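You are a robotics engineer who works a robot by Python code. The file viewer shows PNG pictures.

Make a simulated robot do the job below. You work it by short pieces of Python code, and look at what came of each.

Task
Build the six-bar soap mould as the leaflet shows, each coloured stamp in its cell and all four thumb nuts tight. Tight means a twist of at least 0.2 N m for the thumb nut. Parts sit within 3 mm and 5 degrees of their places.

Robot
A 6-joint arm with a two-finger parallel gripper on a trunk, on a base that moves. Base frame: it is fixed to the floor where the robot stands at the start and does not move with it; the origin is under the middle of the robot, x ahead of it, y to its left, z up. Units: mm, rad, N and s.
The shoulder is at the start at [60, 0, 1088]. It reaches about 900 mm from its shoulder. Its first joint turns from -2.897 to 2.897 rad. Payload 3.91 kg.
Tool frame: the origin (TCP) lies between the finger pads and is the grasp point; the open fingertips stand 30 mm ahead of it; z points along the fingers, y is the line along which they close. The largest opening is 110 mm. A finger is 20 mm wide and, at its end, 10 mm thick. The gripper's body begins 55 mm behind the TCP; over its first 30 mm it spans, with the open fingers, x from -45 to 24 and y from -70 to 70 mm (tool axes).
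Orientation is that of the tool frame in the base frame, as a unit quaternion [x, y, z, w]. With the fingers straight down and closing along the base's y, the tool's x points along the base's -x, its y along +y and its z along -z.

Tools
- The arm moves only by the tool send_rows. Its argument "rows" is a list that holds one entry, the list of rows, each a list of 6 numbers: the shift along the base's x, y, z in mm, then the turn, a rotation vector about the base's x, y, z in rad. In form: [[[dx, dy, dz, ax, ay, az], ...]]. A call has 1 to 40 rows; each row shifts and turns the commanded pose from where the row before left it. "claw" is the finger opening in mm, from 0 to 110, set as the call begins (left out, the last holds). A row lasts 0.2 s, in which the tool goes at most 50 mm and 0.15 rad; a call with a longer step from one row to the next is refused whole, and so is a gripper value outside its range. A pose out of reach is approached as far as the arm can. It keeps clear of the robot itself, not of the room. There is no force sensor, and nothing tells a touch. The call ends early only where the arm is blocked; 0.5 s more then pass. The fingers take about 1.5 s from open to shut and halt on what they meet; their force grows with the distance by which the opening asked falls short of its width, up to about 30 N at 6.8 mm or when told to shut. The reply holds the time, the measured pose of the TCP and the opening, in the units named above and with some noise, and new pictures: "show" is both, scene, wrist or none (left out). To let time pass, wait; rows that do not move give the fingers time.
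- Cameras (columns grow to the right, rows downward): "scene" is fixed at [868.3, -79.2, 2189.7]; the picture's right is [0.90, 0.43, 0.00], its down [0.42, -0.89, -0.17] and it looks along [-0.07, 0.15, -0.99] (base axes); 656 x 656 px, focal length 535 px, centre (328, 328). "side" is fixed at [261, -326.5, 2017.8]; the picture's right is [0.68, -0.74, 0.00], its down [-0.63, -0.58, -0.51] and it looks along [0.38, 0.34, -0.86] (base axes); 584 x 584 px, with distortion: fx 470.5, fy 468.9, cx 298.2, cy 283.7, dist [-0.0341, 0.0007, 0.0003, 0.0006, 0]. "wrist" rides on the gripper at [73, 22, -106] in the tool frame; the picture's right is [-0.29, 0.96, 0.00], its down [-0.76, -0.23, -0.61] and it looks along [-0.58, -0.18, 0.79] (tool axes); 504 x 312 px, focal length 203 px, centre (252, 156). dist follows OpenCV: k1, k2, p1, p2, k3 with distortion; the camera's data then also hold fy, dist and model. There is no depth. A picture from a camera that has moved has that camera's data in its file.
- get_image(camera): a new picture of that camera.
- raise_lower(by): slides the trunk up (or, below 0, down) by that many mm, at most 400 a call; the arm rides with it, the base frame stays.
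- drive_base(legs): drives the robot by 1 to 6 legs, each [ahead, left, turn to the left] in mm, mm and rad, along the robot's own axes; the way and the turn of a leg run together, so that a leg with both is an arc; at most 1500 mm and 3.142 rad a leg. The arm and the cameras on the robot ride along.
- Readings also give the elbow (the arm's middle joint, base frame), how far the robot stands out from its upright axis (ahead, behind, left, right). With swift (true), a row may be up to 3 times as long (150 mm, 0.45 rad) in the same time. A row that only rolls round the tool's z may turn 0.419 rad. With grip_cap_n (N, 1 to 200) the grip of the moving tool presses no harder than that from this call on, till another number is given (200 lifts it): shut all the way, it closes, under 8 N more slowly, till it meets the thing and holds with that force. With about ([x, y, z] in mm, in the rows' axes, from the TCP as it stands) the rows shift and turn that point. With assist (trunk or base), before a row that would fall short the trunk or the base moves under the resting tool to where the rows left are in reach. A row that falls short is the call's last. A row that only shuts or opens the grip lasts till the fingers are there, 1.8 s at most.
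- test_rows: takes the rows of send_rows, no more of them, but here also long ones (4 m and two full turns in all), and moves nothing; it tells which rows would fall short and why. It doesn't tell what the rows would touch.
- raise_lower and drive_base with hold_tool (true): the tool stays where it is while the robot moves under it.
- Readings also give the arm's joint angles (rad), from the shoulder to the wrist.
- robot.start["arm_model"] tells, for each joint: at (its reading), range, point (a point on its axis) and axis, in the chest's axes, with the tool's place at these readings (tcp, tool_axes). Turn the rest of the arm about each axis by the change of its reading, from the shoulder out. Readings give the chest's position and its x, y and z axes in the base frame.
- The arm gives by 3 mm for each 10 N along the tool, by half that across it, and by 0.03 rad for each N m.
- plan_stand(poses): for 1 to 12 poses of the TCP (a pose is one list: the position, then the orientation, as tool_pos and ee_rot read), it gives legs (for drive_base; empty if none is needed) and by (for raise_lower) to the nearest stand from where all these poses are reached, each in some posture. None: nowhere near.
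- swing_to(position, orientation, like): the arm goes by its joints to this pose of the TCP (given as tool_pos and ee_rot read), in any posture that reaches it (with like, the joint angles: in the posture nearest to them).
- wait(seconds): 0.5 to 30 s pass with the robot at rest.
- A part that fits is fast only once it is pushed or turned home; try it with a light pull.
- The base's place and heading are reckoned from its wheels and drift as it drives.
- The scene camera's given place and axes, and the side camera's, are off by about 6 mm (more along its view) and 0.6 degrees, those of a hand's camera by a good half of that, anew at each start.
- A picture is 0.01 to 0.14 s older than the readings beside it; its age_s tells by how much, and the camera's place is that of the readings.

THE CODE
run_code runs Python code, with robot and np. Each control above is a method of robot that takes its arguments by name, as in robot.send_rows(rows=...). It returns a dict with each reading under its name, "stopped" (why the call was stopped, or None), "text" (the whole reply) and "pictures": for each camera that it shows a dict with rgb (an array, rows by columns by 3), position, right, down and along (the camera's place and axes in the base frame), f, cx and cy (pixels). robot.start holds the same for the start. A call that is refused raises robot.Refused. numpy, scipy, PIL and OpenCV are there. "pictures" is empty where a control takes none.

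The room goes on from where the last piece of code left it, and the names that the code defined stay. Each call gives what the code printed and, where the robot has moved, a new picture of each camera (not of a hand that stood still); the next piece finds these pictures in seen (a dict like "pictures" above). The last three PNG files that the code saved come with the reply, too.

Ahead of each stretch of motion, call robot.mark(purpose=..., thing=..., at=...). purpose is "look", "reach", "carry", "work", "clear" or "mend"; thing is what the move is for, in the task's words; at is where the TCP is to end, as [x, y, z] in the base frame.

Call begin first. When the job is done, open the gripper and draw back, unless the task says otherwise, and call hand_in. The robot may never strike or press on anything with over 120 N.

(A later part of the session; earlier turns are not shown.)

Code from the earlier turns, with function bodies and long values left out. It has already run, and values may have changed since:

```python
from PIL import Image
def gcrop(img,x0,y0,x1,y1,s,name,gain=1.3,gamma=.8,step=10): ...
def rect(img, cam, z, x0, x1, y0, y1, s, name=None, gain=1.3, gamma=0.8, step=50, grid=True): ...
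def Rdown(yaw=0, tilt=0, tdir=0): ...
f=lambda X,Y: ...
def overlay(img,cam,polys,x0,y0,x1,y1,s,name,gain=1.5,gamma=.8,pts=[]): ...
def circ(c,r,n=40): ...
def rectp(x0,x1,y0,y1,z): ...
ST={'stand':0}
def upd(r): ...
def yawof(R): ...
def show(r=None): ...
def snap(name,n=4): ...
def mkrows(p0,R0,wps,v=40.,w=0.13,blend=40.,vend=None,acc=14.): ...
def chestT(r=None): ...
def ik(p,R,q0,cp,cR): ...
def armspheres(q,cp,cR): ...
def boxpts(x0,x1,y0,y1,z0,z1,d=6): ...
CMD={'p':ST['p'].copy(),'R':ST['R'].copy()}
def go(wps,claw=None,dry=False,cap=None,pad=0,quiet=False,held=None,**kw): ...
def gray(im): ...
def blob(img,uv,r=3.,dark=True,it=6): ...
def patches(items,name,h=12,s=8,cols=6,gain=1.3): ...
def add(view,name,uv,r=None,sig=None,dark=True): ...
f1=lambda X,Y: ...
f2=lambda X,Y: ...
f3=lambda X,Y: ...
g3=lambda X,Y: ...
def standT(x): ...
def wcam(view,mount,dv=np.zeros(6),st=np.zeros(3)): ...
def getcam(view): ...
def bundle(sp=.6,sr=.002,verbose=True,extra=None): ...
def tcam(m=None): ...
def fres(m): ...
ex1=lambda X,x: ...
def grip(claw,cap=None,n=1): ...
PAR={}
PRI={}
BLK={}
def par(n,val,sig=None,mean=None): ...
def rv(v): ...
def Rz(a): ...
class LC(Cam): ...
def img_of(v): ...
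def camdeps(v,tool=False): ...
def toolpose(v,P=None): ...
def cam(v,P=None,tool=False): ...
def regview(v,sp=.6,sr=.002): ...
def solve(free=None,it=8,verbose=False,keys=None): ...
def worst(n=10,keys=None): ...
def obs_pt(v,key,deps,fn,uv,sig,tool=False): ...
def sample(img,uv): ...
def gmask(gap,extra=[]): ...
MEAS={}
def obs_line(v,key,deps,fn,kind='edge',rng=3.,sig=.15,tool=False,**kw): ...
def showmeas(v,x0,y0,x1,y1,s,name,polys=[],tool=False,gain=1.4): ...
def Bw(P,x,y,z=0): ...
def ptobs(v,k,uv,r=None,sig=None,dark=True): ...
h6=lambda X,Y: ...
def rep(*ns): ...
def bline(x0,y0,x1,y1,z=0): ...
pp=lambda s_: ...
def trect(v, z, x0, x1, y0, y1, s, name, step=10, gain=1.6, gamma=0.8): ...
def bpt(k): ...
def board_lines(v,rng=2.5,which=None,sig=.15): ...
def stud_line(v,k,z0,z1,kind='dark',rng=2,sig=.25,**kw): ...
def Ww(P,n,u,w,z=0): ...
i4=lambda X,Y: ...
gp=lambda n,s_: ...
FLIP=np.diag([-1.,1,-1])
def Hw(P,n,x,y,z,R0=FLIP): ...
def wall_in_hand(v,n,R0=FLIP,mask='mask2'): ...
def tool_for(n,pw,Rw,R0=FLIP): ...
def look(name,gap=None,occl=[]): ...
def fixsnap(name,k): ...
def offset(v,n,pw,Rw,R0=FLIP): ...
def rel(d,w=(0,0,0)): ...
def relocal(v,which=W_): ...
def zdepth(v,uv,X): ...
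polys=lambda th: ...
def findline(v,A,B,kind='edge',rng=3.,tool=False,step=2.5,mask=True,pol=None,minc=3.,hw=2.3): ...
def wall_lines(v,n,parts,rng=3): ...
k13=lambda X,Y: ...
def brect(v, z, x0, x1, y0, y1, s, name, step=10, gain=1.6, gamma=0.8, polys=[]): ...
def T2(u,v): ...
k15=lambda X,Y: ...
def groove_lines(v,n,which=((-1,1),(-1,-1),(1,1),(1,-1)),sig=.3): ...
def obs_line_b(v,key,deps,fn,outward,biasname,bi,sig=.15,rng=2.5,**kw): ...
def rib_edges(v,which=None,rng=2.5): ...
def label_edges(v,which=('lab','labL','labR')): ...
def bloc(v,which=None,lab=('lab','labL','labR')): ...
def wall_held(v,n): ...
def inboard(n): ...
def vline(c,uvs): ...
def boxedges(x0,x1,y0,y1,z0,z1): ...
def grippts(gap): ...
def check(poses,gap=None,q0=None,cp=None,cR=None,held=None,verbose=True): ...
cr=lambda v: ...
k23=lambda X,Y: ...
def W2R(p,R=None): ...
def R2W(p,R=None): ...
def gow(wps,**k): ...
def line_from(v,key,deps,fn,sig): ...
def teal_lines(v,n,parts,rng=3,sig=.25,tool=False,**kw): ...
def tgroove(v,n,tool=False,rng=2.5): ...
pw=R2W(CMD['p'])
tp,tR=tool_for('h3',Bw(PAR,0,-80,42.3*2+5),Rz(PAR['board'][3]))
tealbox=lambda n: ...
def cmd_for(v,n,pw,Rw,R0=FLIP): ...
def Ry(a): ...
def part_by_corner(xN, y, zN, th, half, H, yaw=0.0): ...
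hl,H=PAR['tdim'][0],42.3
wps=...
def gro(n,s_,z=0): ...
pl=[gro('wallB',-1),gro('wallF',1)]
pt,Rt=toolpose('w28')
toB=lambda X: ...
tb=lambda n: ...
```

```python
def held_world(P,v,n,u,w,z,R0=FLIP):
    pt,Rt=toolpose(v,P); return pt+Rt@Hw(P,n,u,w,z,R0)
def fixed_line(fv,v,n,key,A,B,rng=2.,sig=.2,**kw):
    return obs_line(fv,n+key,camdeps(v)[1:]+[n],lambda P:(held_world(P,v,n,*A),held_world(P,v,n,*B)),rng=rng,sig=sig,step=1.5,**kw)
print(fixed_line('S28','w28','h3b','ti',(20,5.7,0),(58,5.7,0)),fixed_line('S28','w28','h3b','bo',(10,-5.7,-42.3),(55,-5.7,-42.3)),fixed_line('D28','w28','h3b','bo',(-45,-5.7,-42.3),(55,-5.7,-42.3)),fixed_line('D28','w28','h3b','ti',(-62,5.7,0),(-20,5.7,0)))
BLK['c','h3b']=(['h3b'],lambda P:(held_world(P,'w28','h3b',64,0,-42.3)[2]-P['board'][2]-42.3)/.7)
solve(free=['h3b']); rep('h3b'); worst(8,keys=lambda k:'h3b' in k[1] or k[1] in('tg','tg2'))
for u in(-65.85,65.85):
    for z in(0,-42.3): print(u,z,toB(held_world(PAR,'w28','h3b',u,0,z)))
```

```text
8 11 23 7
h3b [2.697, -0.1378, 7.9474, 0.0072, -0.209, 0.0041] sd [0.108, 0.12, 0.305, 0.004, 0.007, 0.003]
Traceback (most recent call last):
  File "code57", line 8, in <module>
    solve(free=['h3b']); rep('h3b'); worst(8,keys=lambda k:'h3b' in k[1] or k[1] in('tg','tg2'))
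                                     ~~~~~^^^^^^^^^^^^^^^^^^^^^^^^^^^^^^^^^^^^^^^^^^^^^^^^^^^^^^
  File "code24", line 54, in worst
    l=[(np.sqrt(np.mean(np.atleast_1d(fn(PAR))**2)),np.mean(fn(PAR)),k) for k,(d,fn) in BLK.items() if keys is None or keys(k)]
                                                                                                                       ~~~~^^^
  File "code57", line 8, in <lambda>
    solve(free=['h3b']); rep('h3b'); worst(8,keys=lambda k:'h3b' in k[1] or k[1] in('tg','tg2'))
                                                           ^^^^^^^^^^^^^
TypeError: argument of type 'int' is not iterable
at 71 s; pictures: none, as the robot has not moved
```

```python
worst(8,keys=lambda k:'h3b' in str(k[1]) or k[1] in('tg','tg2'))
def corners(v,n,hl=65.85,H=42.3,R0=FLIP):
    print('bottom corners',toB(held_world(PAR,v,n,-hl,0,-H,R0)),toB(held_world(PAR,v,n,hl,0,-H,R0)),'top mid',toB(held_world(PAR,v,n,0,0,0,R0)))
corners('w28','h3b')
robot.mark(purpose='mend',thing='end wall',at=W2R([650,388,930]).tolist())
wps=[cmd_for('w28','h3b',*part_by_corner(x,-80,z,th,hl,H)) for x,z,th in((-59.5,21,.2),(-62,30,.13),(-64.5,38,.065))]
for p,R in wps: print(p-CMD['p'],R[:,2])
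go(wps,v=5,w=.035,blend=2,vend=3)
look('w29',occl=[tealbox('h3b')]); print(bloc('w29',lab=None)); corners('w29','h3b')
Image.fromarray(np.hstack([trect(v,7.5,-20,85,-30,30,7,None,gain=2) for v in('w28','w29')])).save('a.png')
def endview(tag,pl):
    fixsnap('S'+tag,'S'); fixsnap('D'+tag,'D')
    Image.fromarray(np.hstack([overlay(img_of('S'+tag),cam('S'),pl,290,185,365,245,11,None,gain=1.8),overlay(img_of('D'+tag),cam('D'),pl,170,215,240,275,11,None,gain=1.8)])).save('b.png')
endview('29',pl+[[held_world(PAR,'w29','h3b',u,w,z) for u,w,z in((-66,-5.7,-42.3),(66,-5.7,-42.3),(66,-5.7,0),(66,5.7,0),(-66,5.7,0))]])
```

```text
[(('D28', 'h3bti'), np.float64(3.6), np.float64(-2.0)), (('w28', 'h3be-'), np.float64(2.5), np.float64(0.2)), (('S28', 'h3bti'), np.float64(2.2), np.float64(-1.7)), (('c', 'h3b'), np.float64(1.8), np.float64(1.8)), (('w28', 'tg'), np.float64(1.3), np.float64(-0.7)), (('D28', 'h3bbo'), np.float64(0.9), np.float64(0.7)), (('S28', 'h3bbo'), np.float64(0.6), np.float64(0.4)), (('w28', 'h3bo-'), np.float64(0.3), np.float64(0.0))]
bottom corners [-58.11 -79.62  15.1 ] [ 70.4  -78.98  43.94] top mid [ -3.12 -78.76  70.79]
[-0.08 -1.35  4.69] [-0.02  0.01 -1.  ]
[ 1.65 -1.35  9.42] [-0.09  0.01 -1.  ]
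[ 2.79 -1.35 13.2 ] [-0.16  0.01 -0.99]
t 72.9 pos [655.2, 396.7, 969.8] yaw 0.04 z-axis [-0.1516, 0.01, -0.9884] gap 11.6 stopped None q [0.316, 0.374, 0.0, 2.009, -0.051, 0.911, -0.279] base [328.5, 493.4, 0.002] chest z 1087.7
  err [ 0.45  0.66 -0.48] [-0.0006, -0.0073, -0.0023]
(257, 0)
bottom corners [-64.07 -79.89  38.51] [ 67.47 -80.65  45.11] top mid [ -0.42 -80.28  84.06]
at 73 s; pictures: scene, wrist, side, a.png, b.png
```

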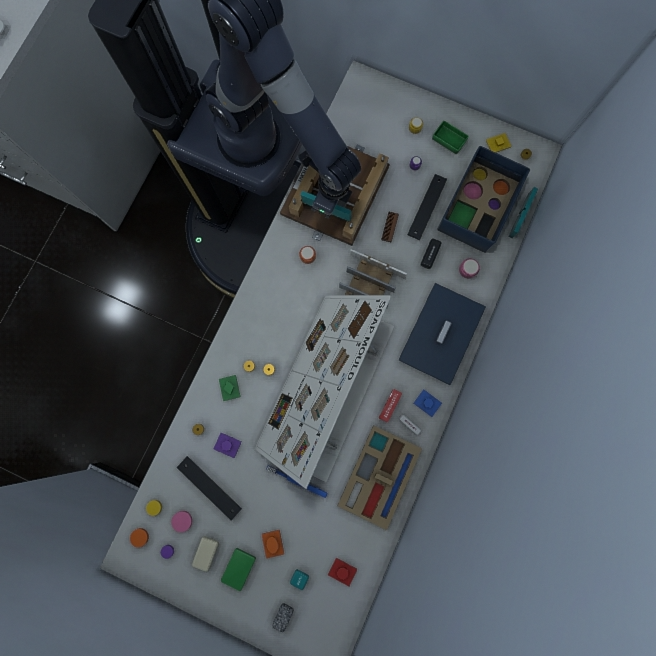

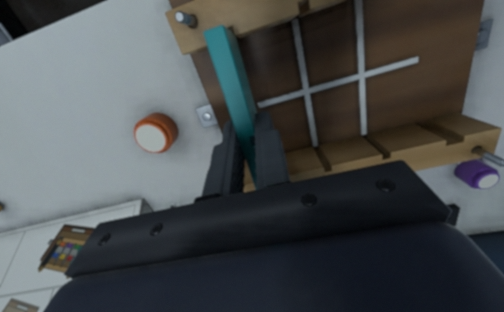

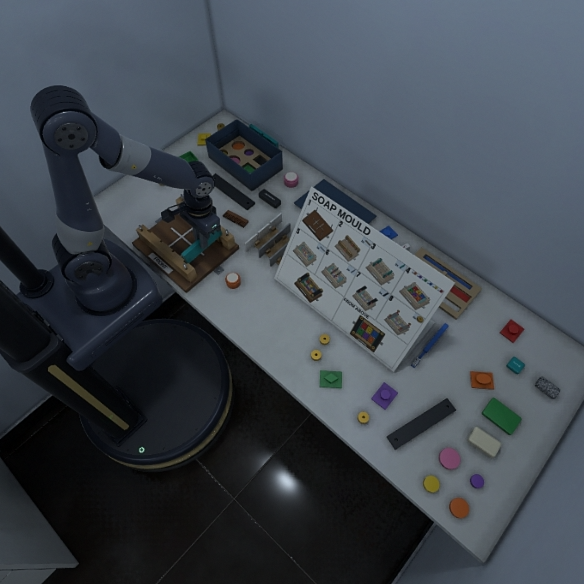

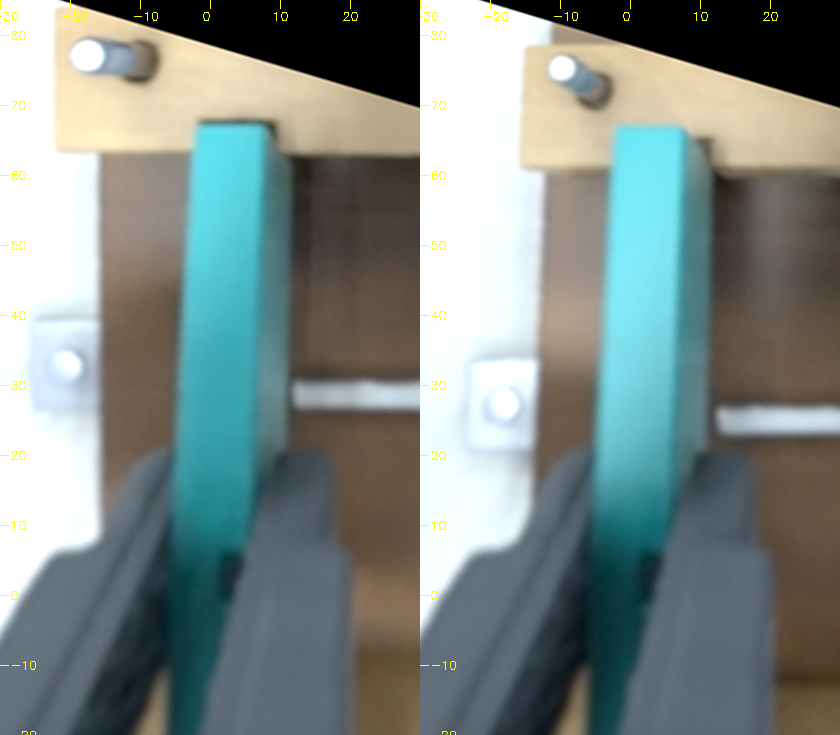

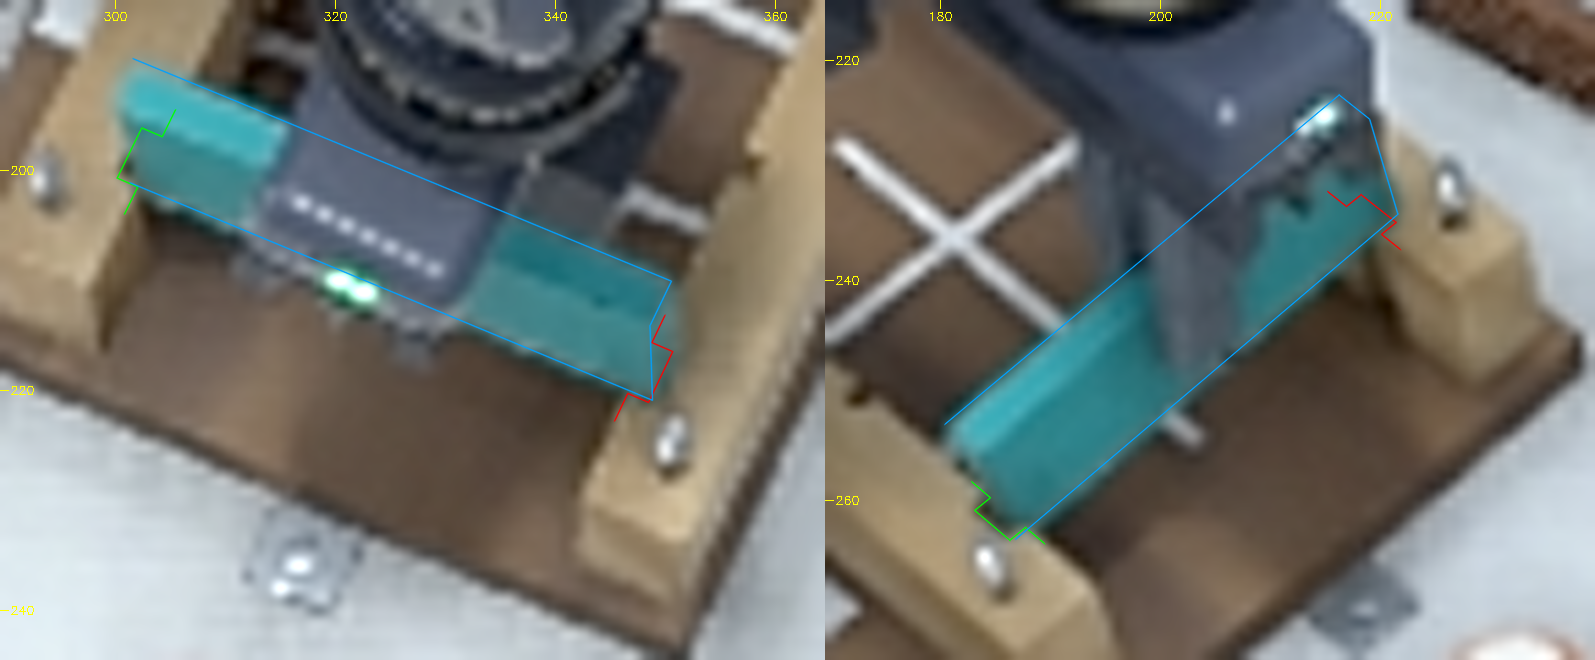

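```python
def by_corners(N,F,hl,H):
    N=np.array(N,float); F=np.array(F,float); u=(F-N)/np.linalg.norm(F-N); w=np.cross([0,0,1.],u); w/=np.linalg.norm(w); Rb=Rz(PAR['board'][3]); Rw=Rb@np.c_[u,w,np.cross(u,w)]
    return PAR['board'][:3]+Rb@N+Rw@np.array([hl,0,H]),Rw
go([cmd_for('w29','h3b',*by_corners([-66.9,-80.3,38],[65,-79.5,45],hl,H))],v=2,vend=2)
look('w30',occl=[tealbox('h3b')]); print(bloc('w30',lab=None)); corners('w30','h3b')
Image.fromarray(np.hstack([brect(v,42.3,-95,-35,-120,-40,9,None,gain=2) for v in('w29','w30')])).save('a.png')
endview('30',pl)
```

```text
t 73.6 pos [651.5, 397.6, 969.8] yaw 0.94 z-axis [-0.1536, 0.0028, -0.9881] gap 11.6 stopped None q [0.314, 0.368, 0.0, 2.018, -0.054, 0.906, -0.291] base [328.5, 493.4, 0.002] chest z 1087.7
  err [-0.26  1.15 -0.16] [-0.0048, -0.0026, 0.0023]
(256, 0)
bottom corners [-66.49 -80.15  37.82] [ 65.02 -78.94  44.92] top mid [ -3.01 -79.61  83.61]
at 74 s; pictures: scene, wrist, side, a.png, b.png
```

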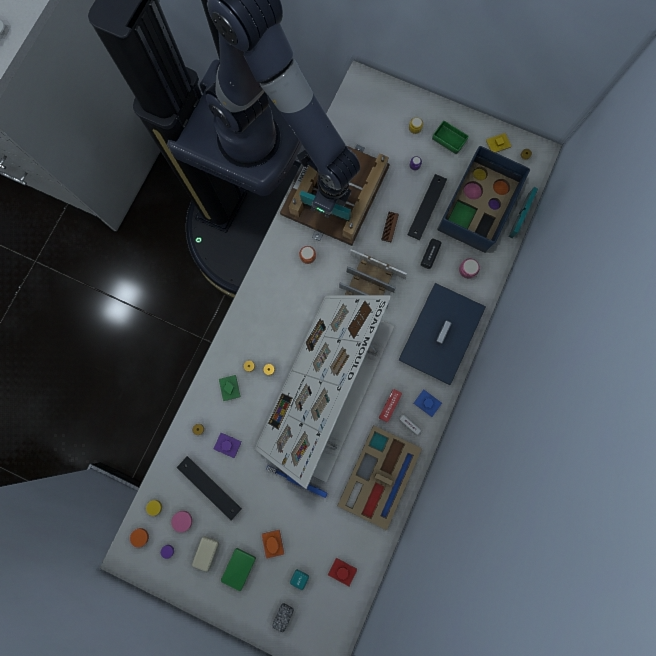

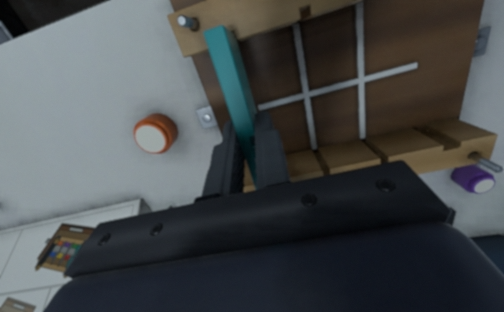

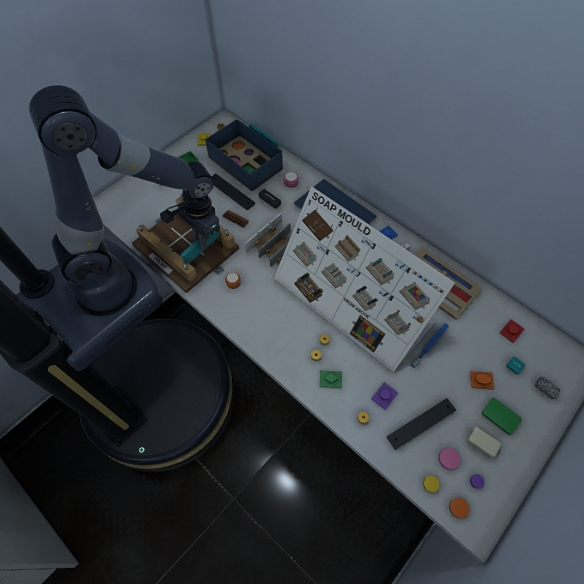

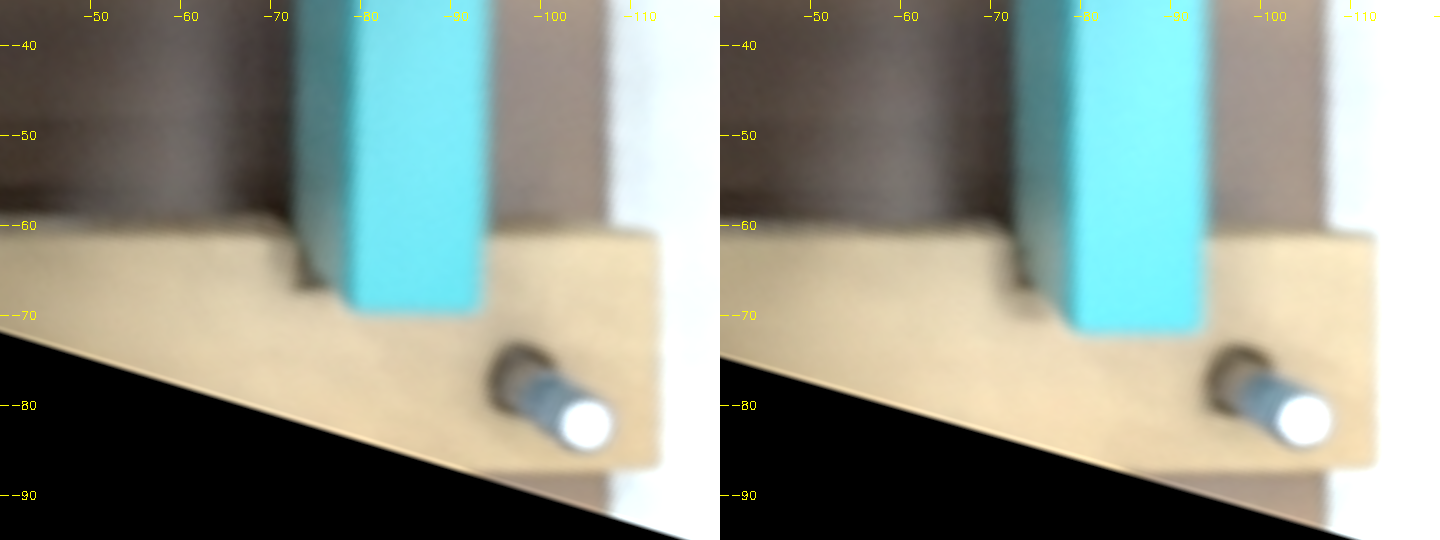

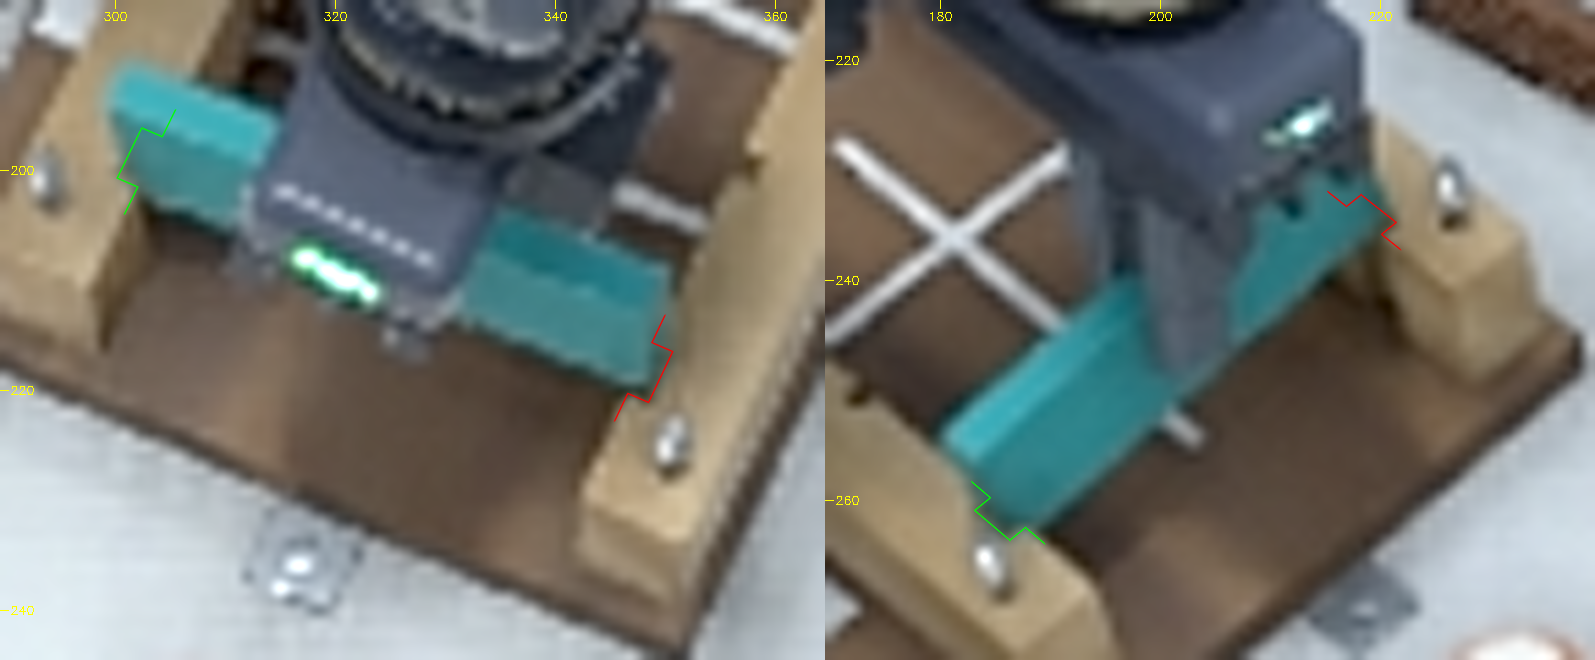

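```python
go([cmd_for('w30','h3b',*by_corners([-66.2,-80.4,37.5],[65,-79.7,44.3],hl,H)),cmd_for('w30','h3b',*by_corners([-66.0,-80.4,32],[65,-79.7,38.5],hl,H))],v=1.5,vend=1.5,blend=.2)
look('w31',occl=[tealbox('h3b')]); print(bloc('w31',lab=None)); corners('w31','h3b')
Image.fromarray(np.hstack([trect(v,7.5,-20,85,-30,30,7,None,gain=2) for v in('w30','w31')])).save('a.png')
endview('31',pl)
```

```text
t 74.8 pos [652.8, 397.7, 964.2] yaw 0.95 z-axis [-0.1556, 0.0047, -0.9878] gap 11.6 stopped None q [0.316, 0.386, 0.0, 2.021, -0.054, 0.887, -0.29] base [328.5, 493.4, 0.002] chest z 1087.7
  err [0.32 1.71 0.35] [-0.0017, -0.0049, 0.006]
(262, 0)
bottom corners [-66.31 -80.51  31.65] [ 65.2  -79.38  38.68] top mid [ -2.81 -80.    77.41]
at 75 s; pictures: scene, wrist, side, a.png, b.png
```

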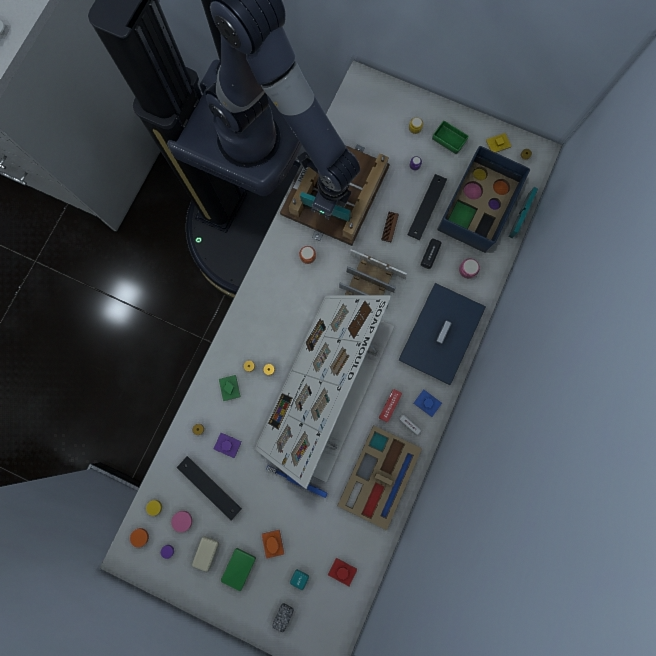

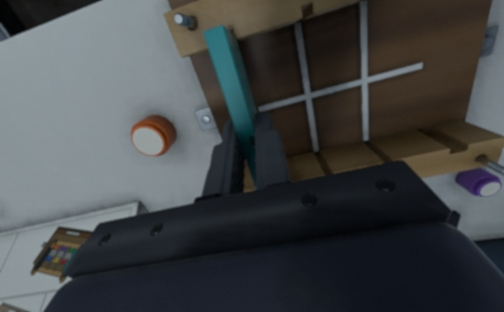

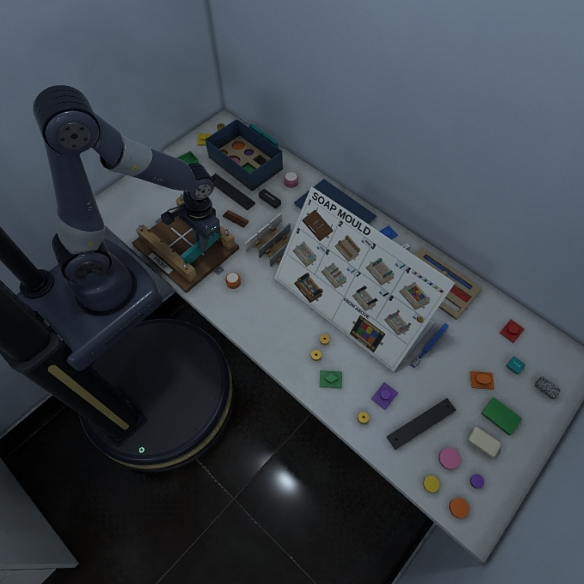

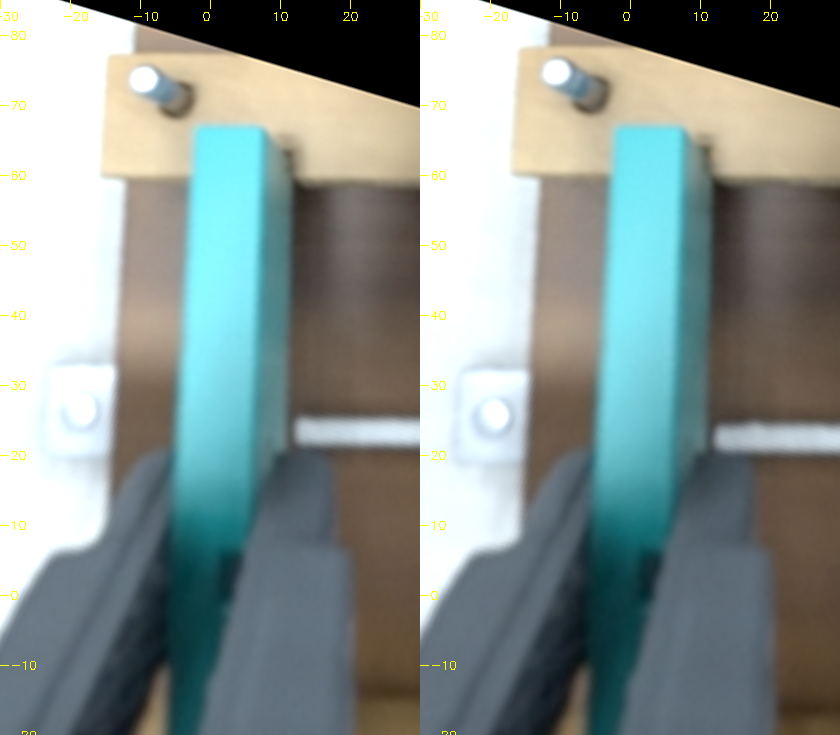

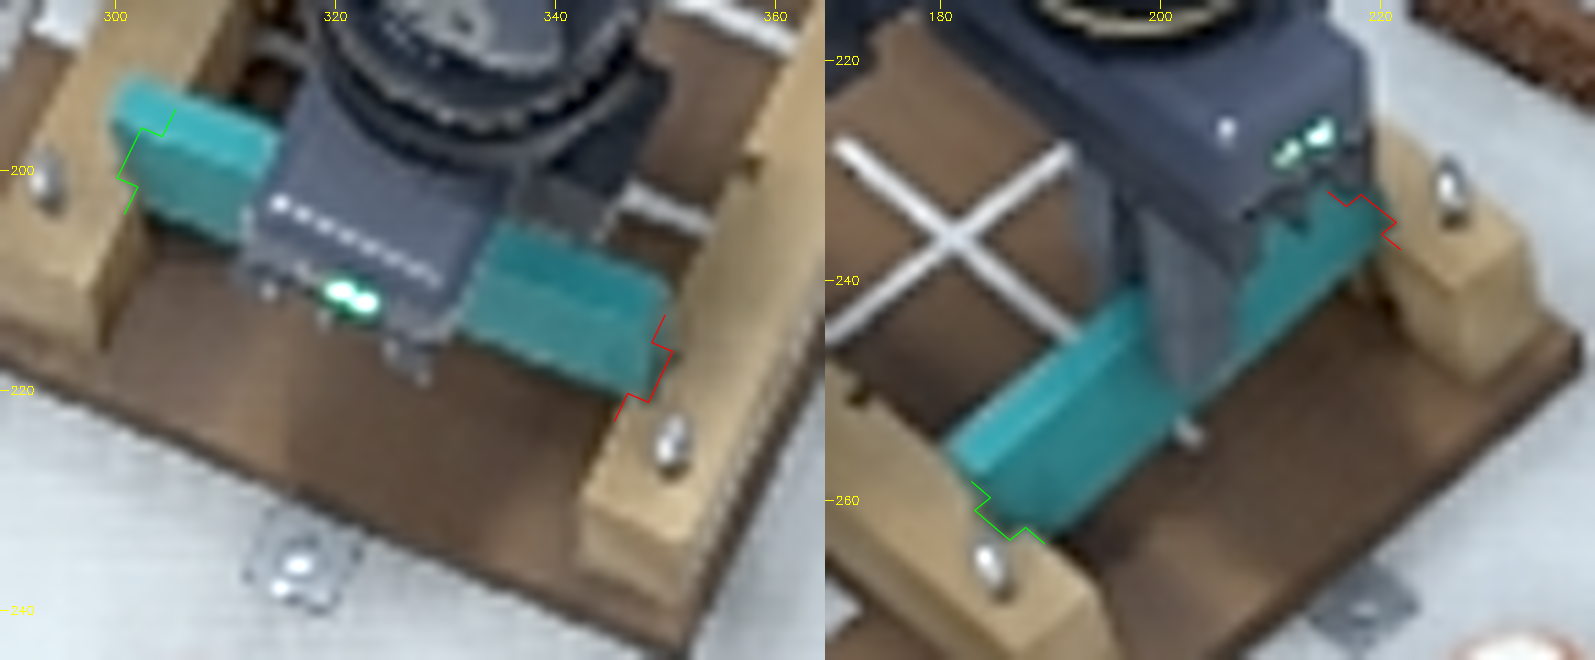

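```python
robot.mark(purpose='carry',thing='end wall',at=W2R([657,388,929]).tolist())
go([cmd_for('w31','h3b',*by_corners([-65.85,-80.4,z],[65.85,-79.6,z],hl,H)) for z in(28,-.7)],v=8,vend=3,blend=2,w=.03)
look('w32',occl=[tealbox('h3b')]); print(bloc('w32',lab=None)); corners('w32','h3b')
Image.fromarray(np.hstack([trect(v,7.5,-20,85,-30,30,7,None,gain=2) for v in('w31','w32')])).save('a.png')
```

```text
t 76.4 pos [655.0, 396.6, 928.5] yaw 0.49 z-axis [-0.2187, 0.0031, -0.9758] gap 11.6 stopped None q [0.298, 0.518, 0.0, 1.993, -0.082, 0.843, -0.243] base [328.5, 493.4, 0.002] chest z 1087.8
  err [-0.68  0.6   0.68] [-0.0032, 0.0061, 0.0011]
(308, 0)
bottom corners [-66.29 -80.41   1.28] [ 65.4  -80.35  -0.15] top mid [  0.02 -80.23  42.86]
at 76 s; pictures: scene, wrist, side, a.png
```

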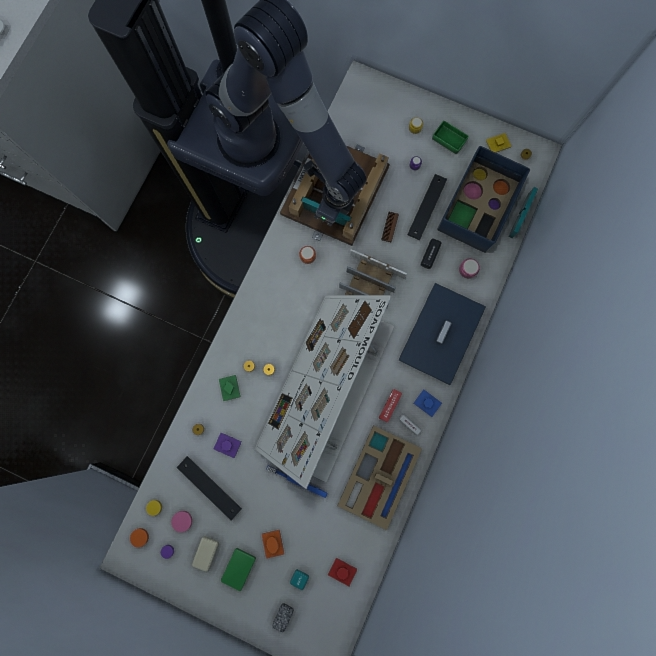

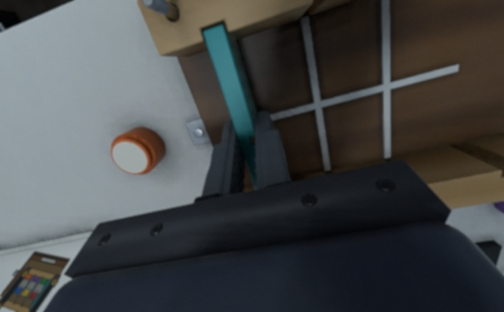

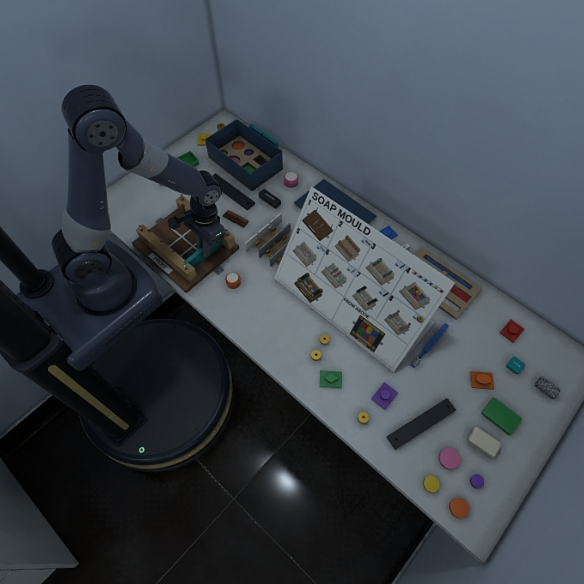

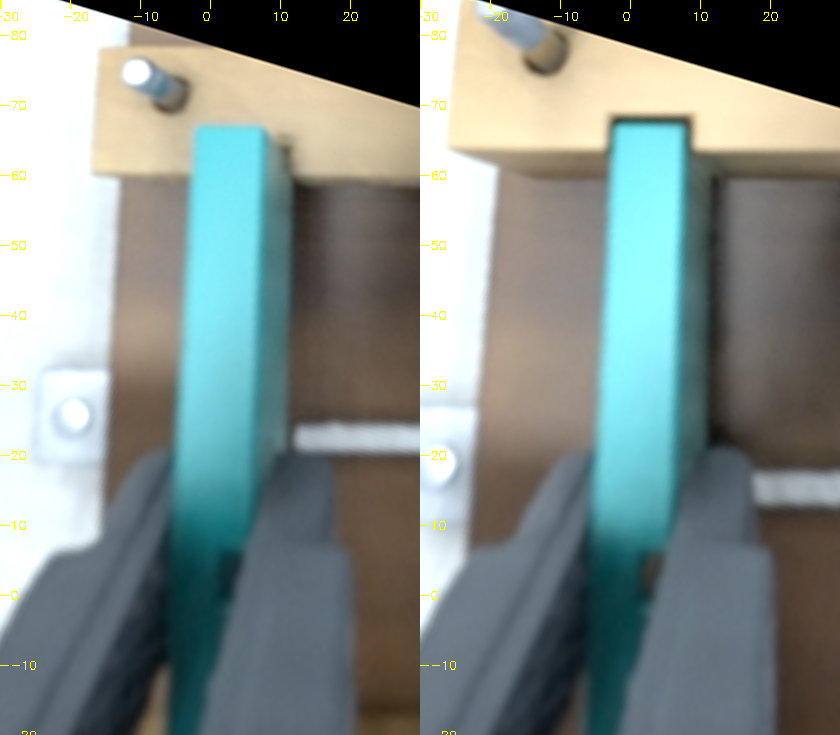

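```python
robot.mark(purpose='clear',thing='end wall',at=W2R([665,392,1000]).tolist())
grip(21); look('w33')
def tipp(tip,R,back=0): return np.array(tip,float)-R[:,2]*(30+back)
R2=Rdown(-91.4,14,-1.4); tip2=np.array([1110.3,606,893.])
pw,Rw=R2W(CMD['p'],CMD['R'])
wps=[(pw+[8,0,60],Rdown(0,-8,0)),([860,540,1030],Rdown(-55,5,0)),(tipp(tip2,R2,120)-[25,0,8],R2),(tipp(tip2,R2,75),R2)]
rows,poses=mkrows(pw,Rw,wps+[(tipp(tip2,R2,0),R2)],blend=50); cp,cR=chestT(); cp,cR=R2W(cp,cR); m,qs=check(poses,gap=21,cp=cp,cR=cR); print(m[-8:])
gow(wps,dry=True,blend=50);
```

```text
t 77.0 pos [654.1, 396.6, 928.2] yaw 0.40 z-axis [-0.2148, 0.0073, -0.9766] gap 21.2 stopped None q [0.302, 0.52, 0.0, 1.997, -0.077, 0.834, -0.25] base [328.5, 493.4, 0.002] chest z 1087.6
n 21 ikerr 0.0 arm-leaf 194 grip-leaf 170 back 1 left 138 zmin 888.0 
 q min [-0.19  0.37  0.    0.36 -0.07  0.86 -0.26] 
 q max [0.31 1.35 0.   2.   0.03 1.23 1.81] end [-0.18  1.35  0.    0.36 -0.05  1.19  1.8 ]
[[  0.   351.63 345.59 106.17 153.37 996.71]
 [  0.   354.65 361.21  83.15 147.2  995.82]
 [  0.   349.68 377.71  54.86 140.02 989.74]
 [  0.   335.16 390.5   25.38 137.72 964.23]
 [  0.   327.21 398.15  12.41 137.91 934.47]
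 [  0.   323.37 404.21   6.31 138.05 911.09]
 [  0.   321.41 408.83   2.5  138.14 895.8 ]
 [  0.   320.59 411.39   0.56 138.19 888.04]]
every row is in reach
n 20 ikerr 0.0 arm-leaf 201 grip-leaf 177 back 18 left 131 zmin 910.1 
 q min [-0.19  0.37  0.    0.46 -0.07  0.86 -0.26] 
 q max [0.31 1.19 0.   2.   0.03 1.25 1.81] end [-0.18  1.19  0.    0.46 -0.05  1.25  1.8 ]
at 77 s; pictures: scene, wrist, side
```

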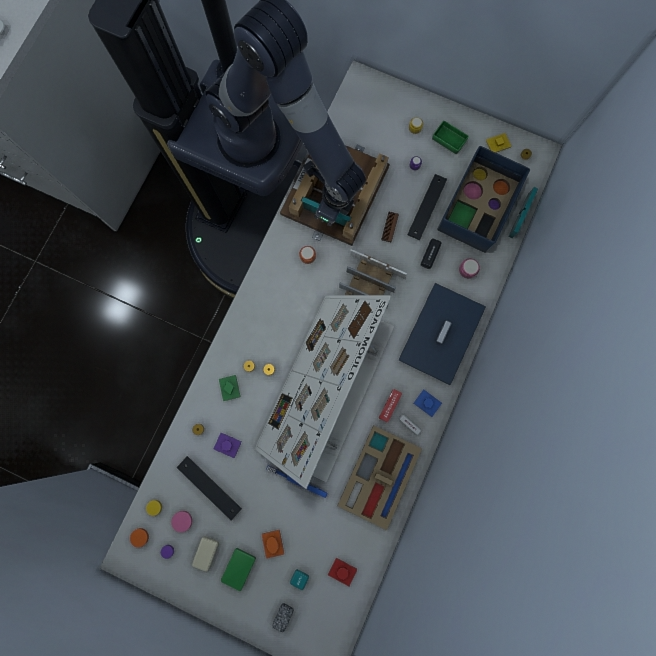

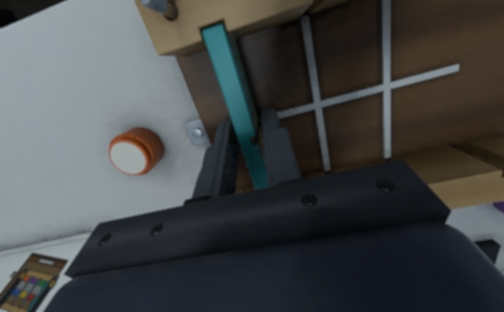

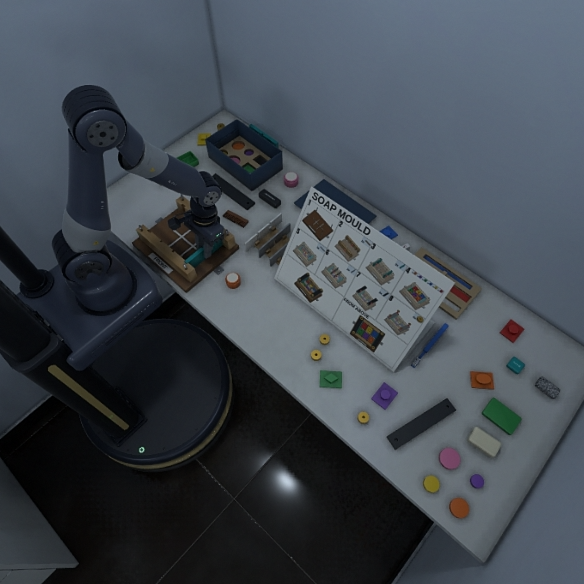

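```python
robot.mark(purpose='reach',thing='end wall',at=W2R(tipp(tip2,R2)).tolist())
wps[0]=(pw+[10,0,72],Rdown(0,-8,0))
gow(wps,blend=45)
look('w34')
gcrop(img_of('w34'),60,0,460,220,3.8,'a.png',gain=1.8,step=20)
Image.fromarray(np.vstack([rect(img_of('w34'),cam('w34'),z,1050,1165,500,710,4,step=10,gain=1.8) for z in(937,903,860.5)])).save('b.png')
```

```text
t 81.7 pos [1085.8, 614.0, 994.0] yaw -91.99 z-axis [0.2357, -0.0125, -0.9717] gap 21.2 stopped None q [-0.187, 1.197, 0.0, 0.445, -0.056, 1.265, 1.801] base [328.5, 493.4, 0.002] chest z 1087.4
  err [ 0.03  1.19 -0.88] [-0.0042, 0.0062, -0.0039]
at 82 s; pictures: scene, wrist, side, a.png, b.png
```

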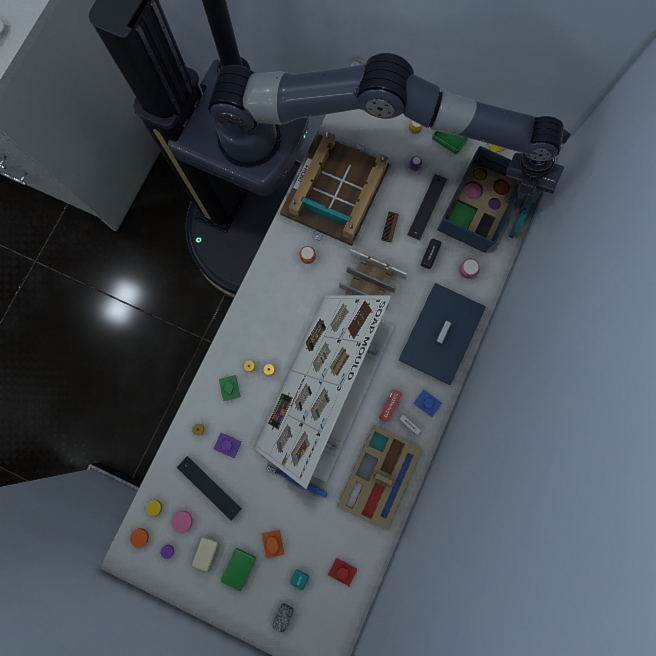

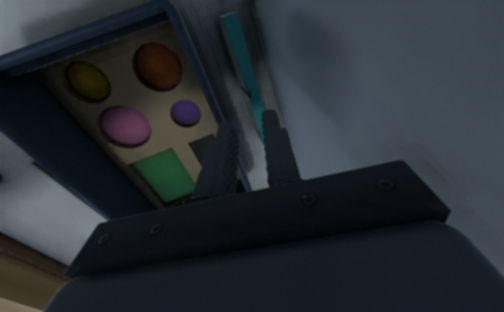

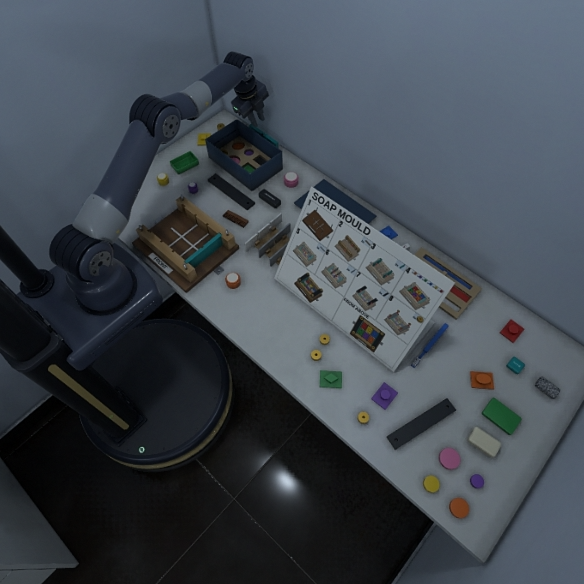

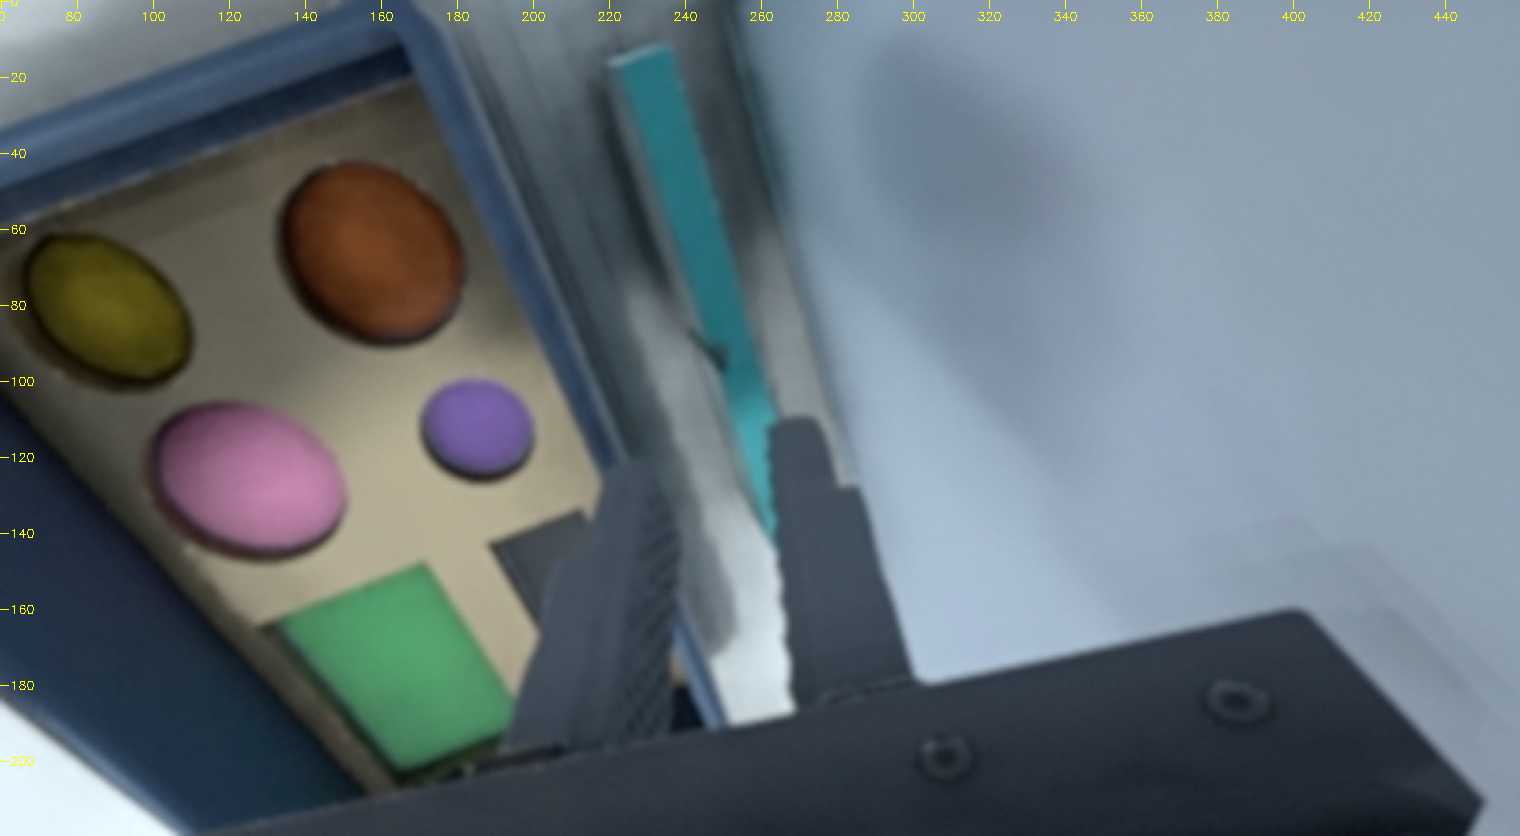

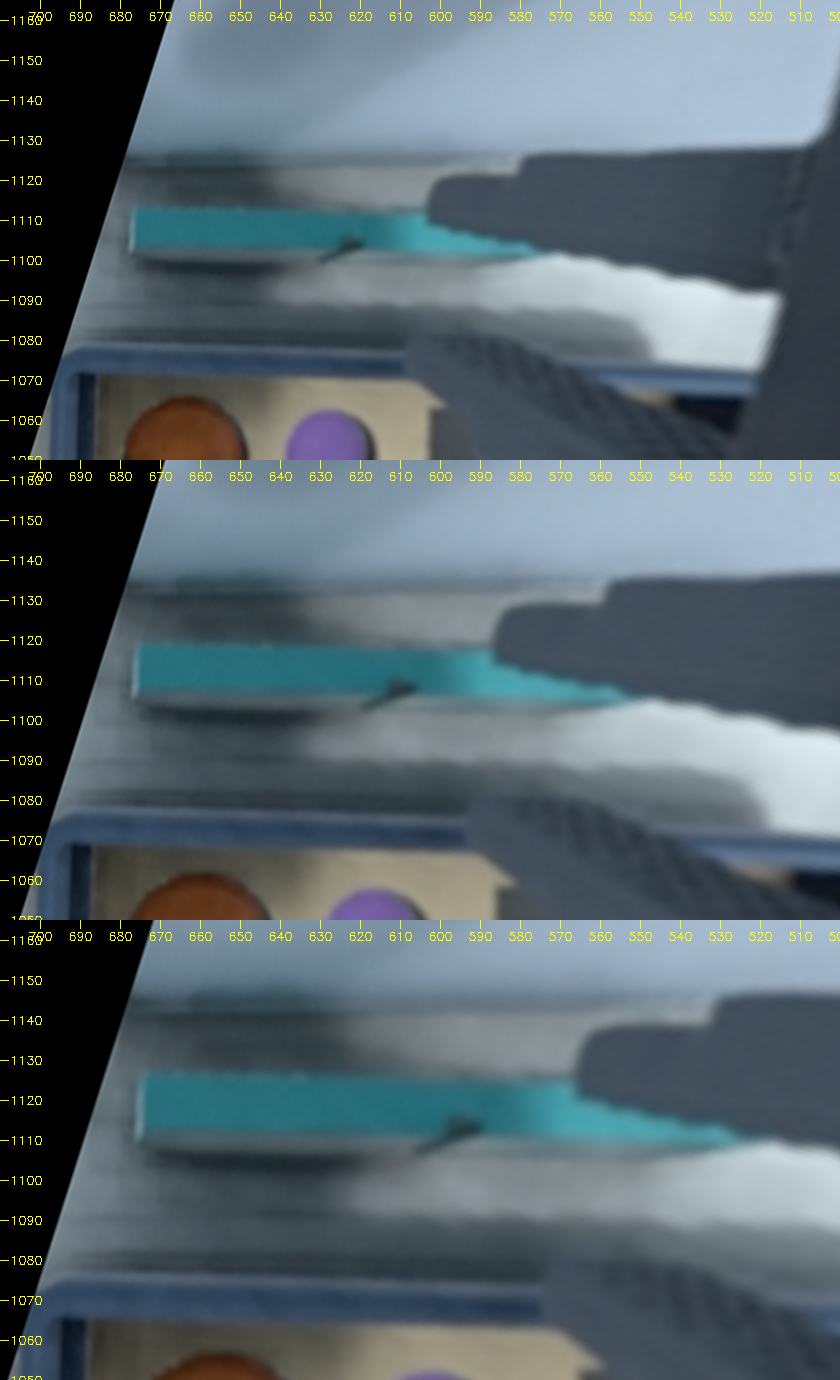

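```python
par('teal2',[1112.2,609.7,903.2,np.radians(89.0)])   # u along +y, grooved face toward -x
BLK['seat','teal2']=(['teal2','tdim','table'],lambda P:(P['teal2'][2]-P['tdim'][2]-P['table'][0])/.1)
def t2lines(v):
    t=lambda P:P['tdim']; n='teal2'; cy=[-.5,.25,.25]
    return [obs_line(v,'t2o',[n,'tdim'],lambda P:(Ww(P,'teal2',-20,-t(P)[1]),Ww(P,'teal2',62,-t(P)[1])),rng=2.5,sig=.25,minc=1.5),
      obs_line(v,'t2e',[n,'tdim'],lambda P:(Ww(P,'teal2',t(P)[0],-3.5),Ww(P,'teal2',t(P)[0],3.5)),rng=2.5,sig=.25,step=1,minc=1.5)]
print(t2lines('w34')); solve(free=['teal2']); rep('teal2')
def cmd_tool(v,tp,tR):
    pt,Rt=toolpose(v); Rs=Rz(PAR['st%d'%ST['stand']][2]); return CMD['p']+Rs.T@(tp-pt), Rs.T@tR@Rt.T@Rs@CMD['R']
yw=np.degrees(PAR['teal2'][3]); R2=Rdown(yw-180,17,yw-90)
tip2=Ww(PAR,'teal2',-3,-1.1,-11); print(tip2)
def margins(pt,Rt,g):
    loc=lambda X:Rt.T@(X-pt)
    far=loc(Ww(PAR,'teal2',0,-5.7)); tipn=pt+Rt@[0,-g/2,30]; rail=max((pt+Rt@np.array([x,55,-56]))[0] for x in(-24,24))
    bx=loc(np.array([1073.4+PAR['teal2'][0]-1112.2,606,937]))
    print('far finger gap %.1f  top at z_tool %.1f  box gap %.1f  rail x %.1f near tip x %.1f'%(g/2-far[1],far[2],-bx[1]-g/2-15.5,rail,tipn[0]))
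margins(tipp(tip2,R2),R2,18)
go([cmd_tool('w34',tipp(tip2,R2,55),R2),cmd_tool('w34',tipp(tip2,R2,20),R2)],claw=18,v=14,vend=4,blend=10)
look('w35'); print(t2lines('w35')); solve(free=['dv_w35']); margins(*toolpose('w35'),ST['gap'])
showmeas('w35',120,0,380,200,5,'a.png',gain=2)
```

```text
[34, 8]
teal2 [1112.6256, 610.5948, 903.4031, 1.5559] sd [0.235, 0.116, 0.1, 0.006]
[1113.68  607.58  892.4 ]
far finger gap 1.4  top at z_tool 20.8  box gap 0.5  rail x 1141.5 near tip x 1105.1
t 83.1 pos [1099.1, 613.1, 941.8] yaw -91.55 z-axis [0.2935, -0.0068, -0.9559] gap 18.0 stopped None q [-0.183, 1.255, 0.0, 0.496, -0.068, 1.1, 1.803] base [328.5, 493.4, 0.002] chest z 1087.4
  err [-0.02  1.2  -0.3 ] [-0.0017, 0.003, -0.0058]
[36, 4]
far finger gap 1.1  top at z_tool 42.7  box gap 0.3  rail x 1135.0 near tip x 1098.4
at 83 s; pictures: scene, wrist, side, a.png
```

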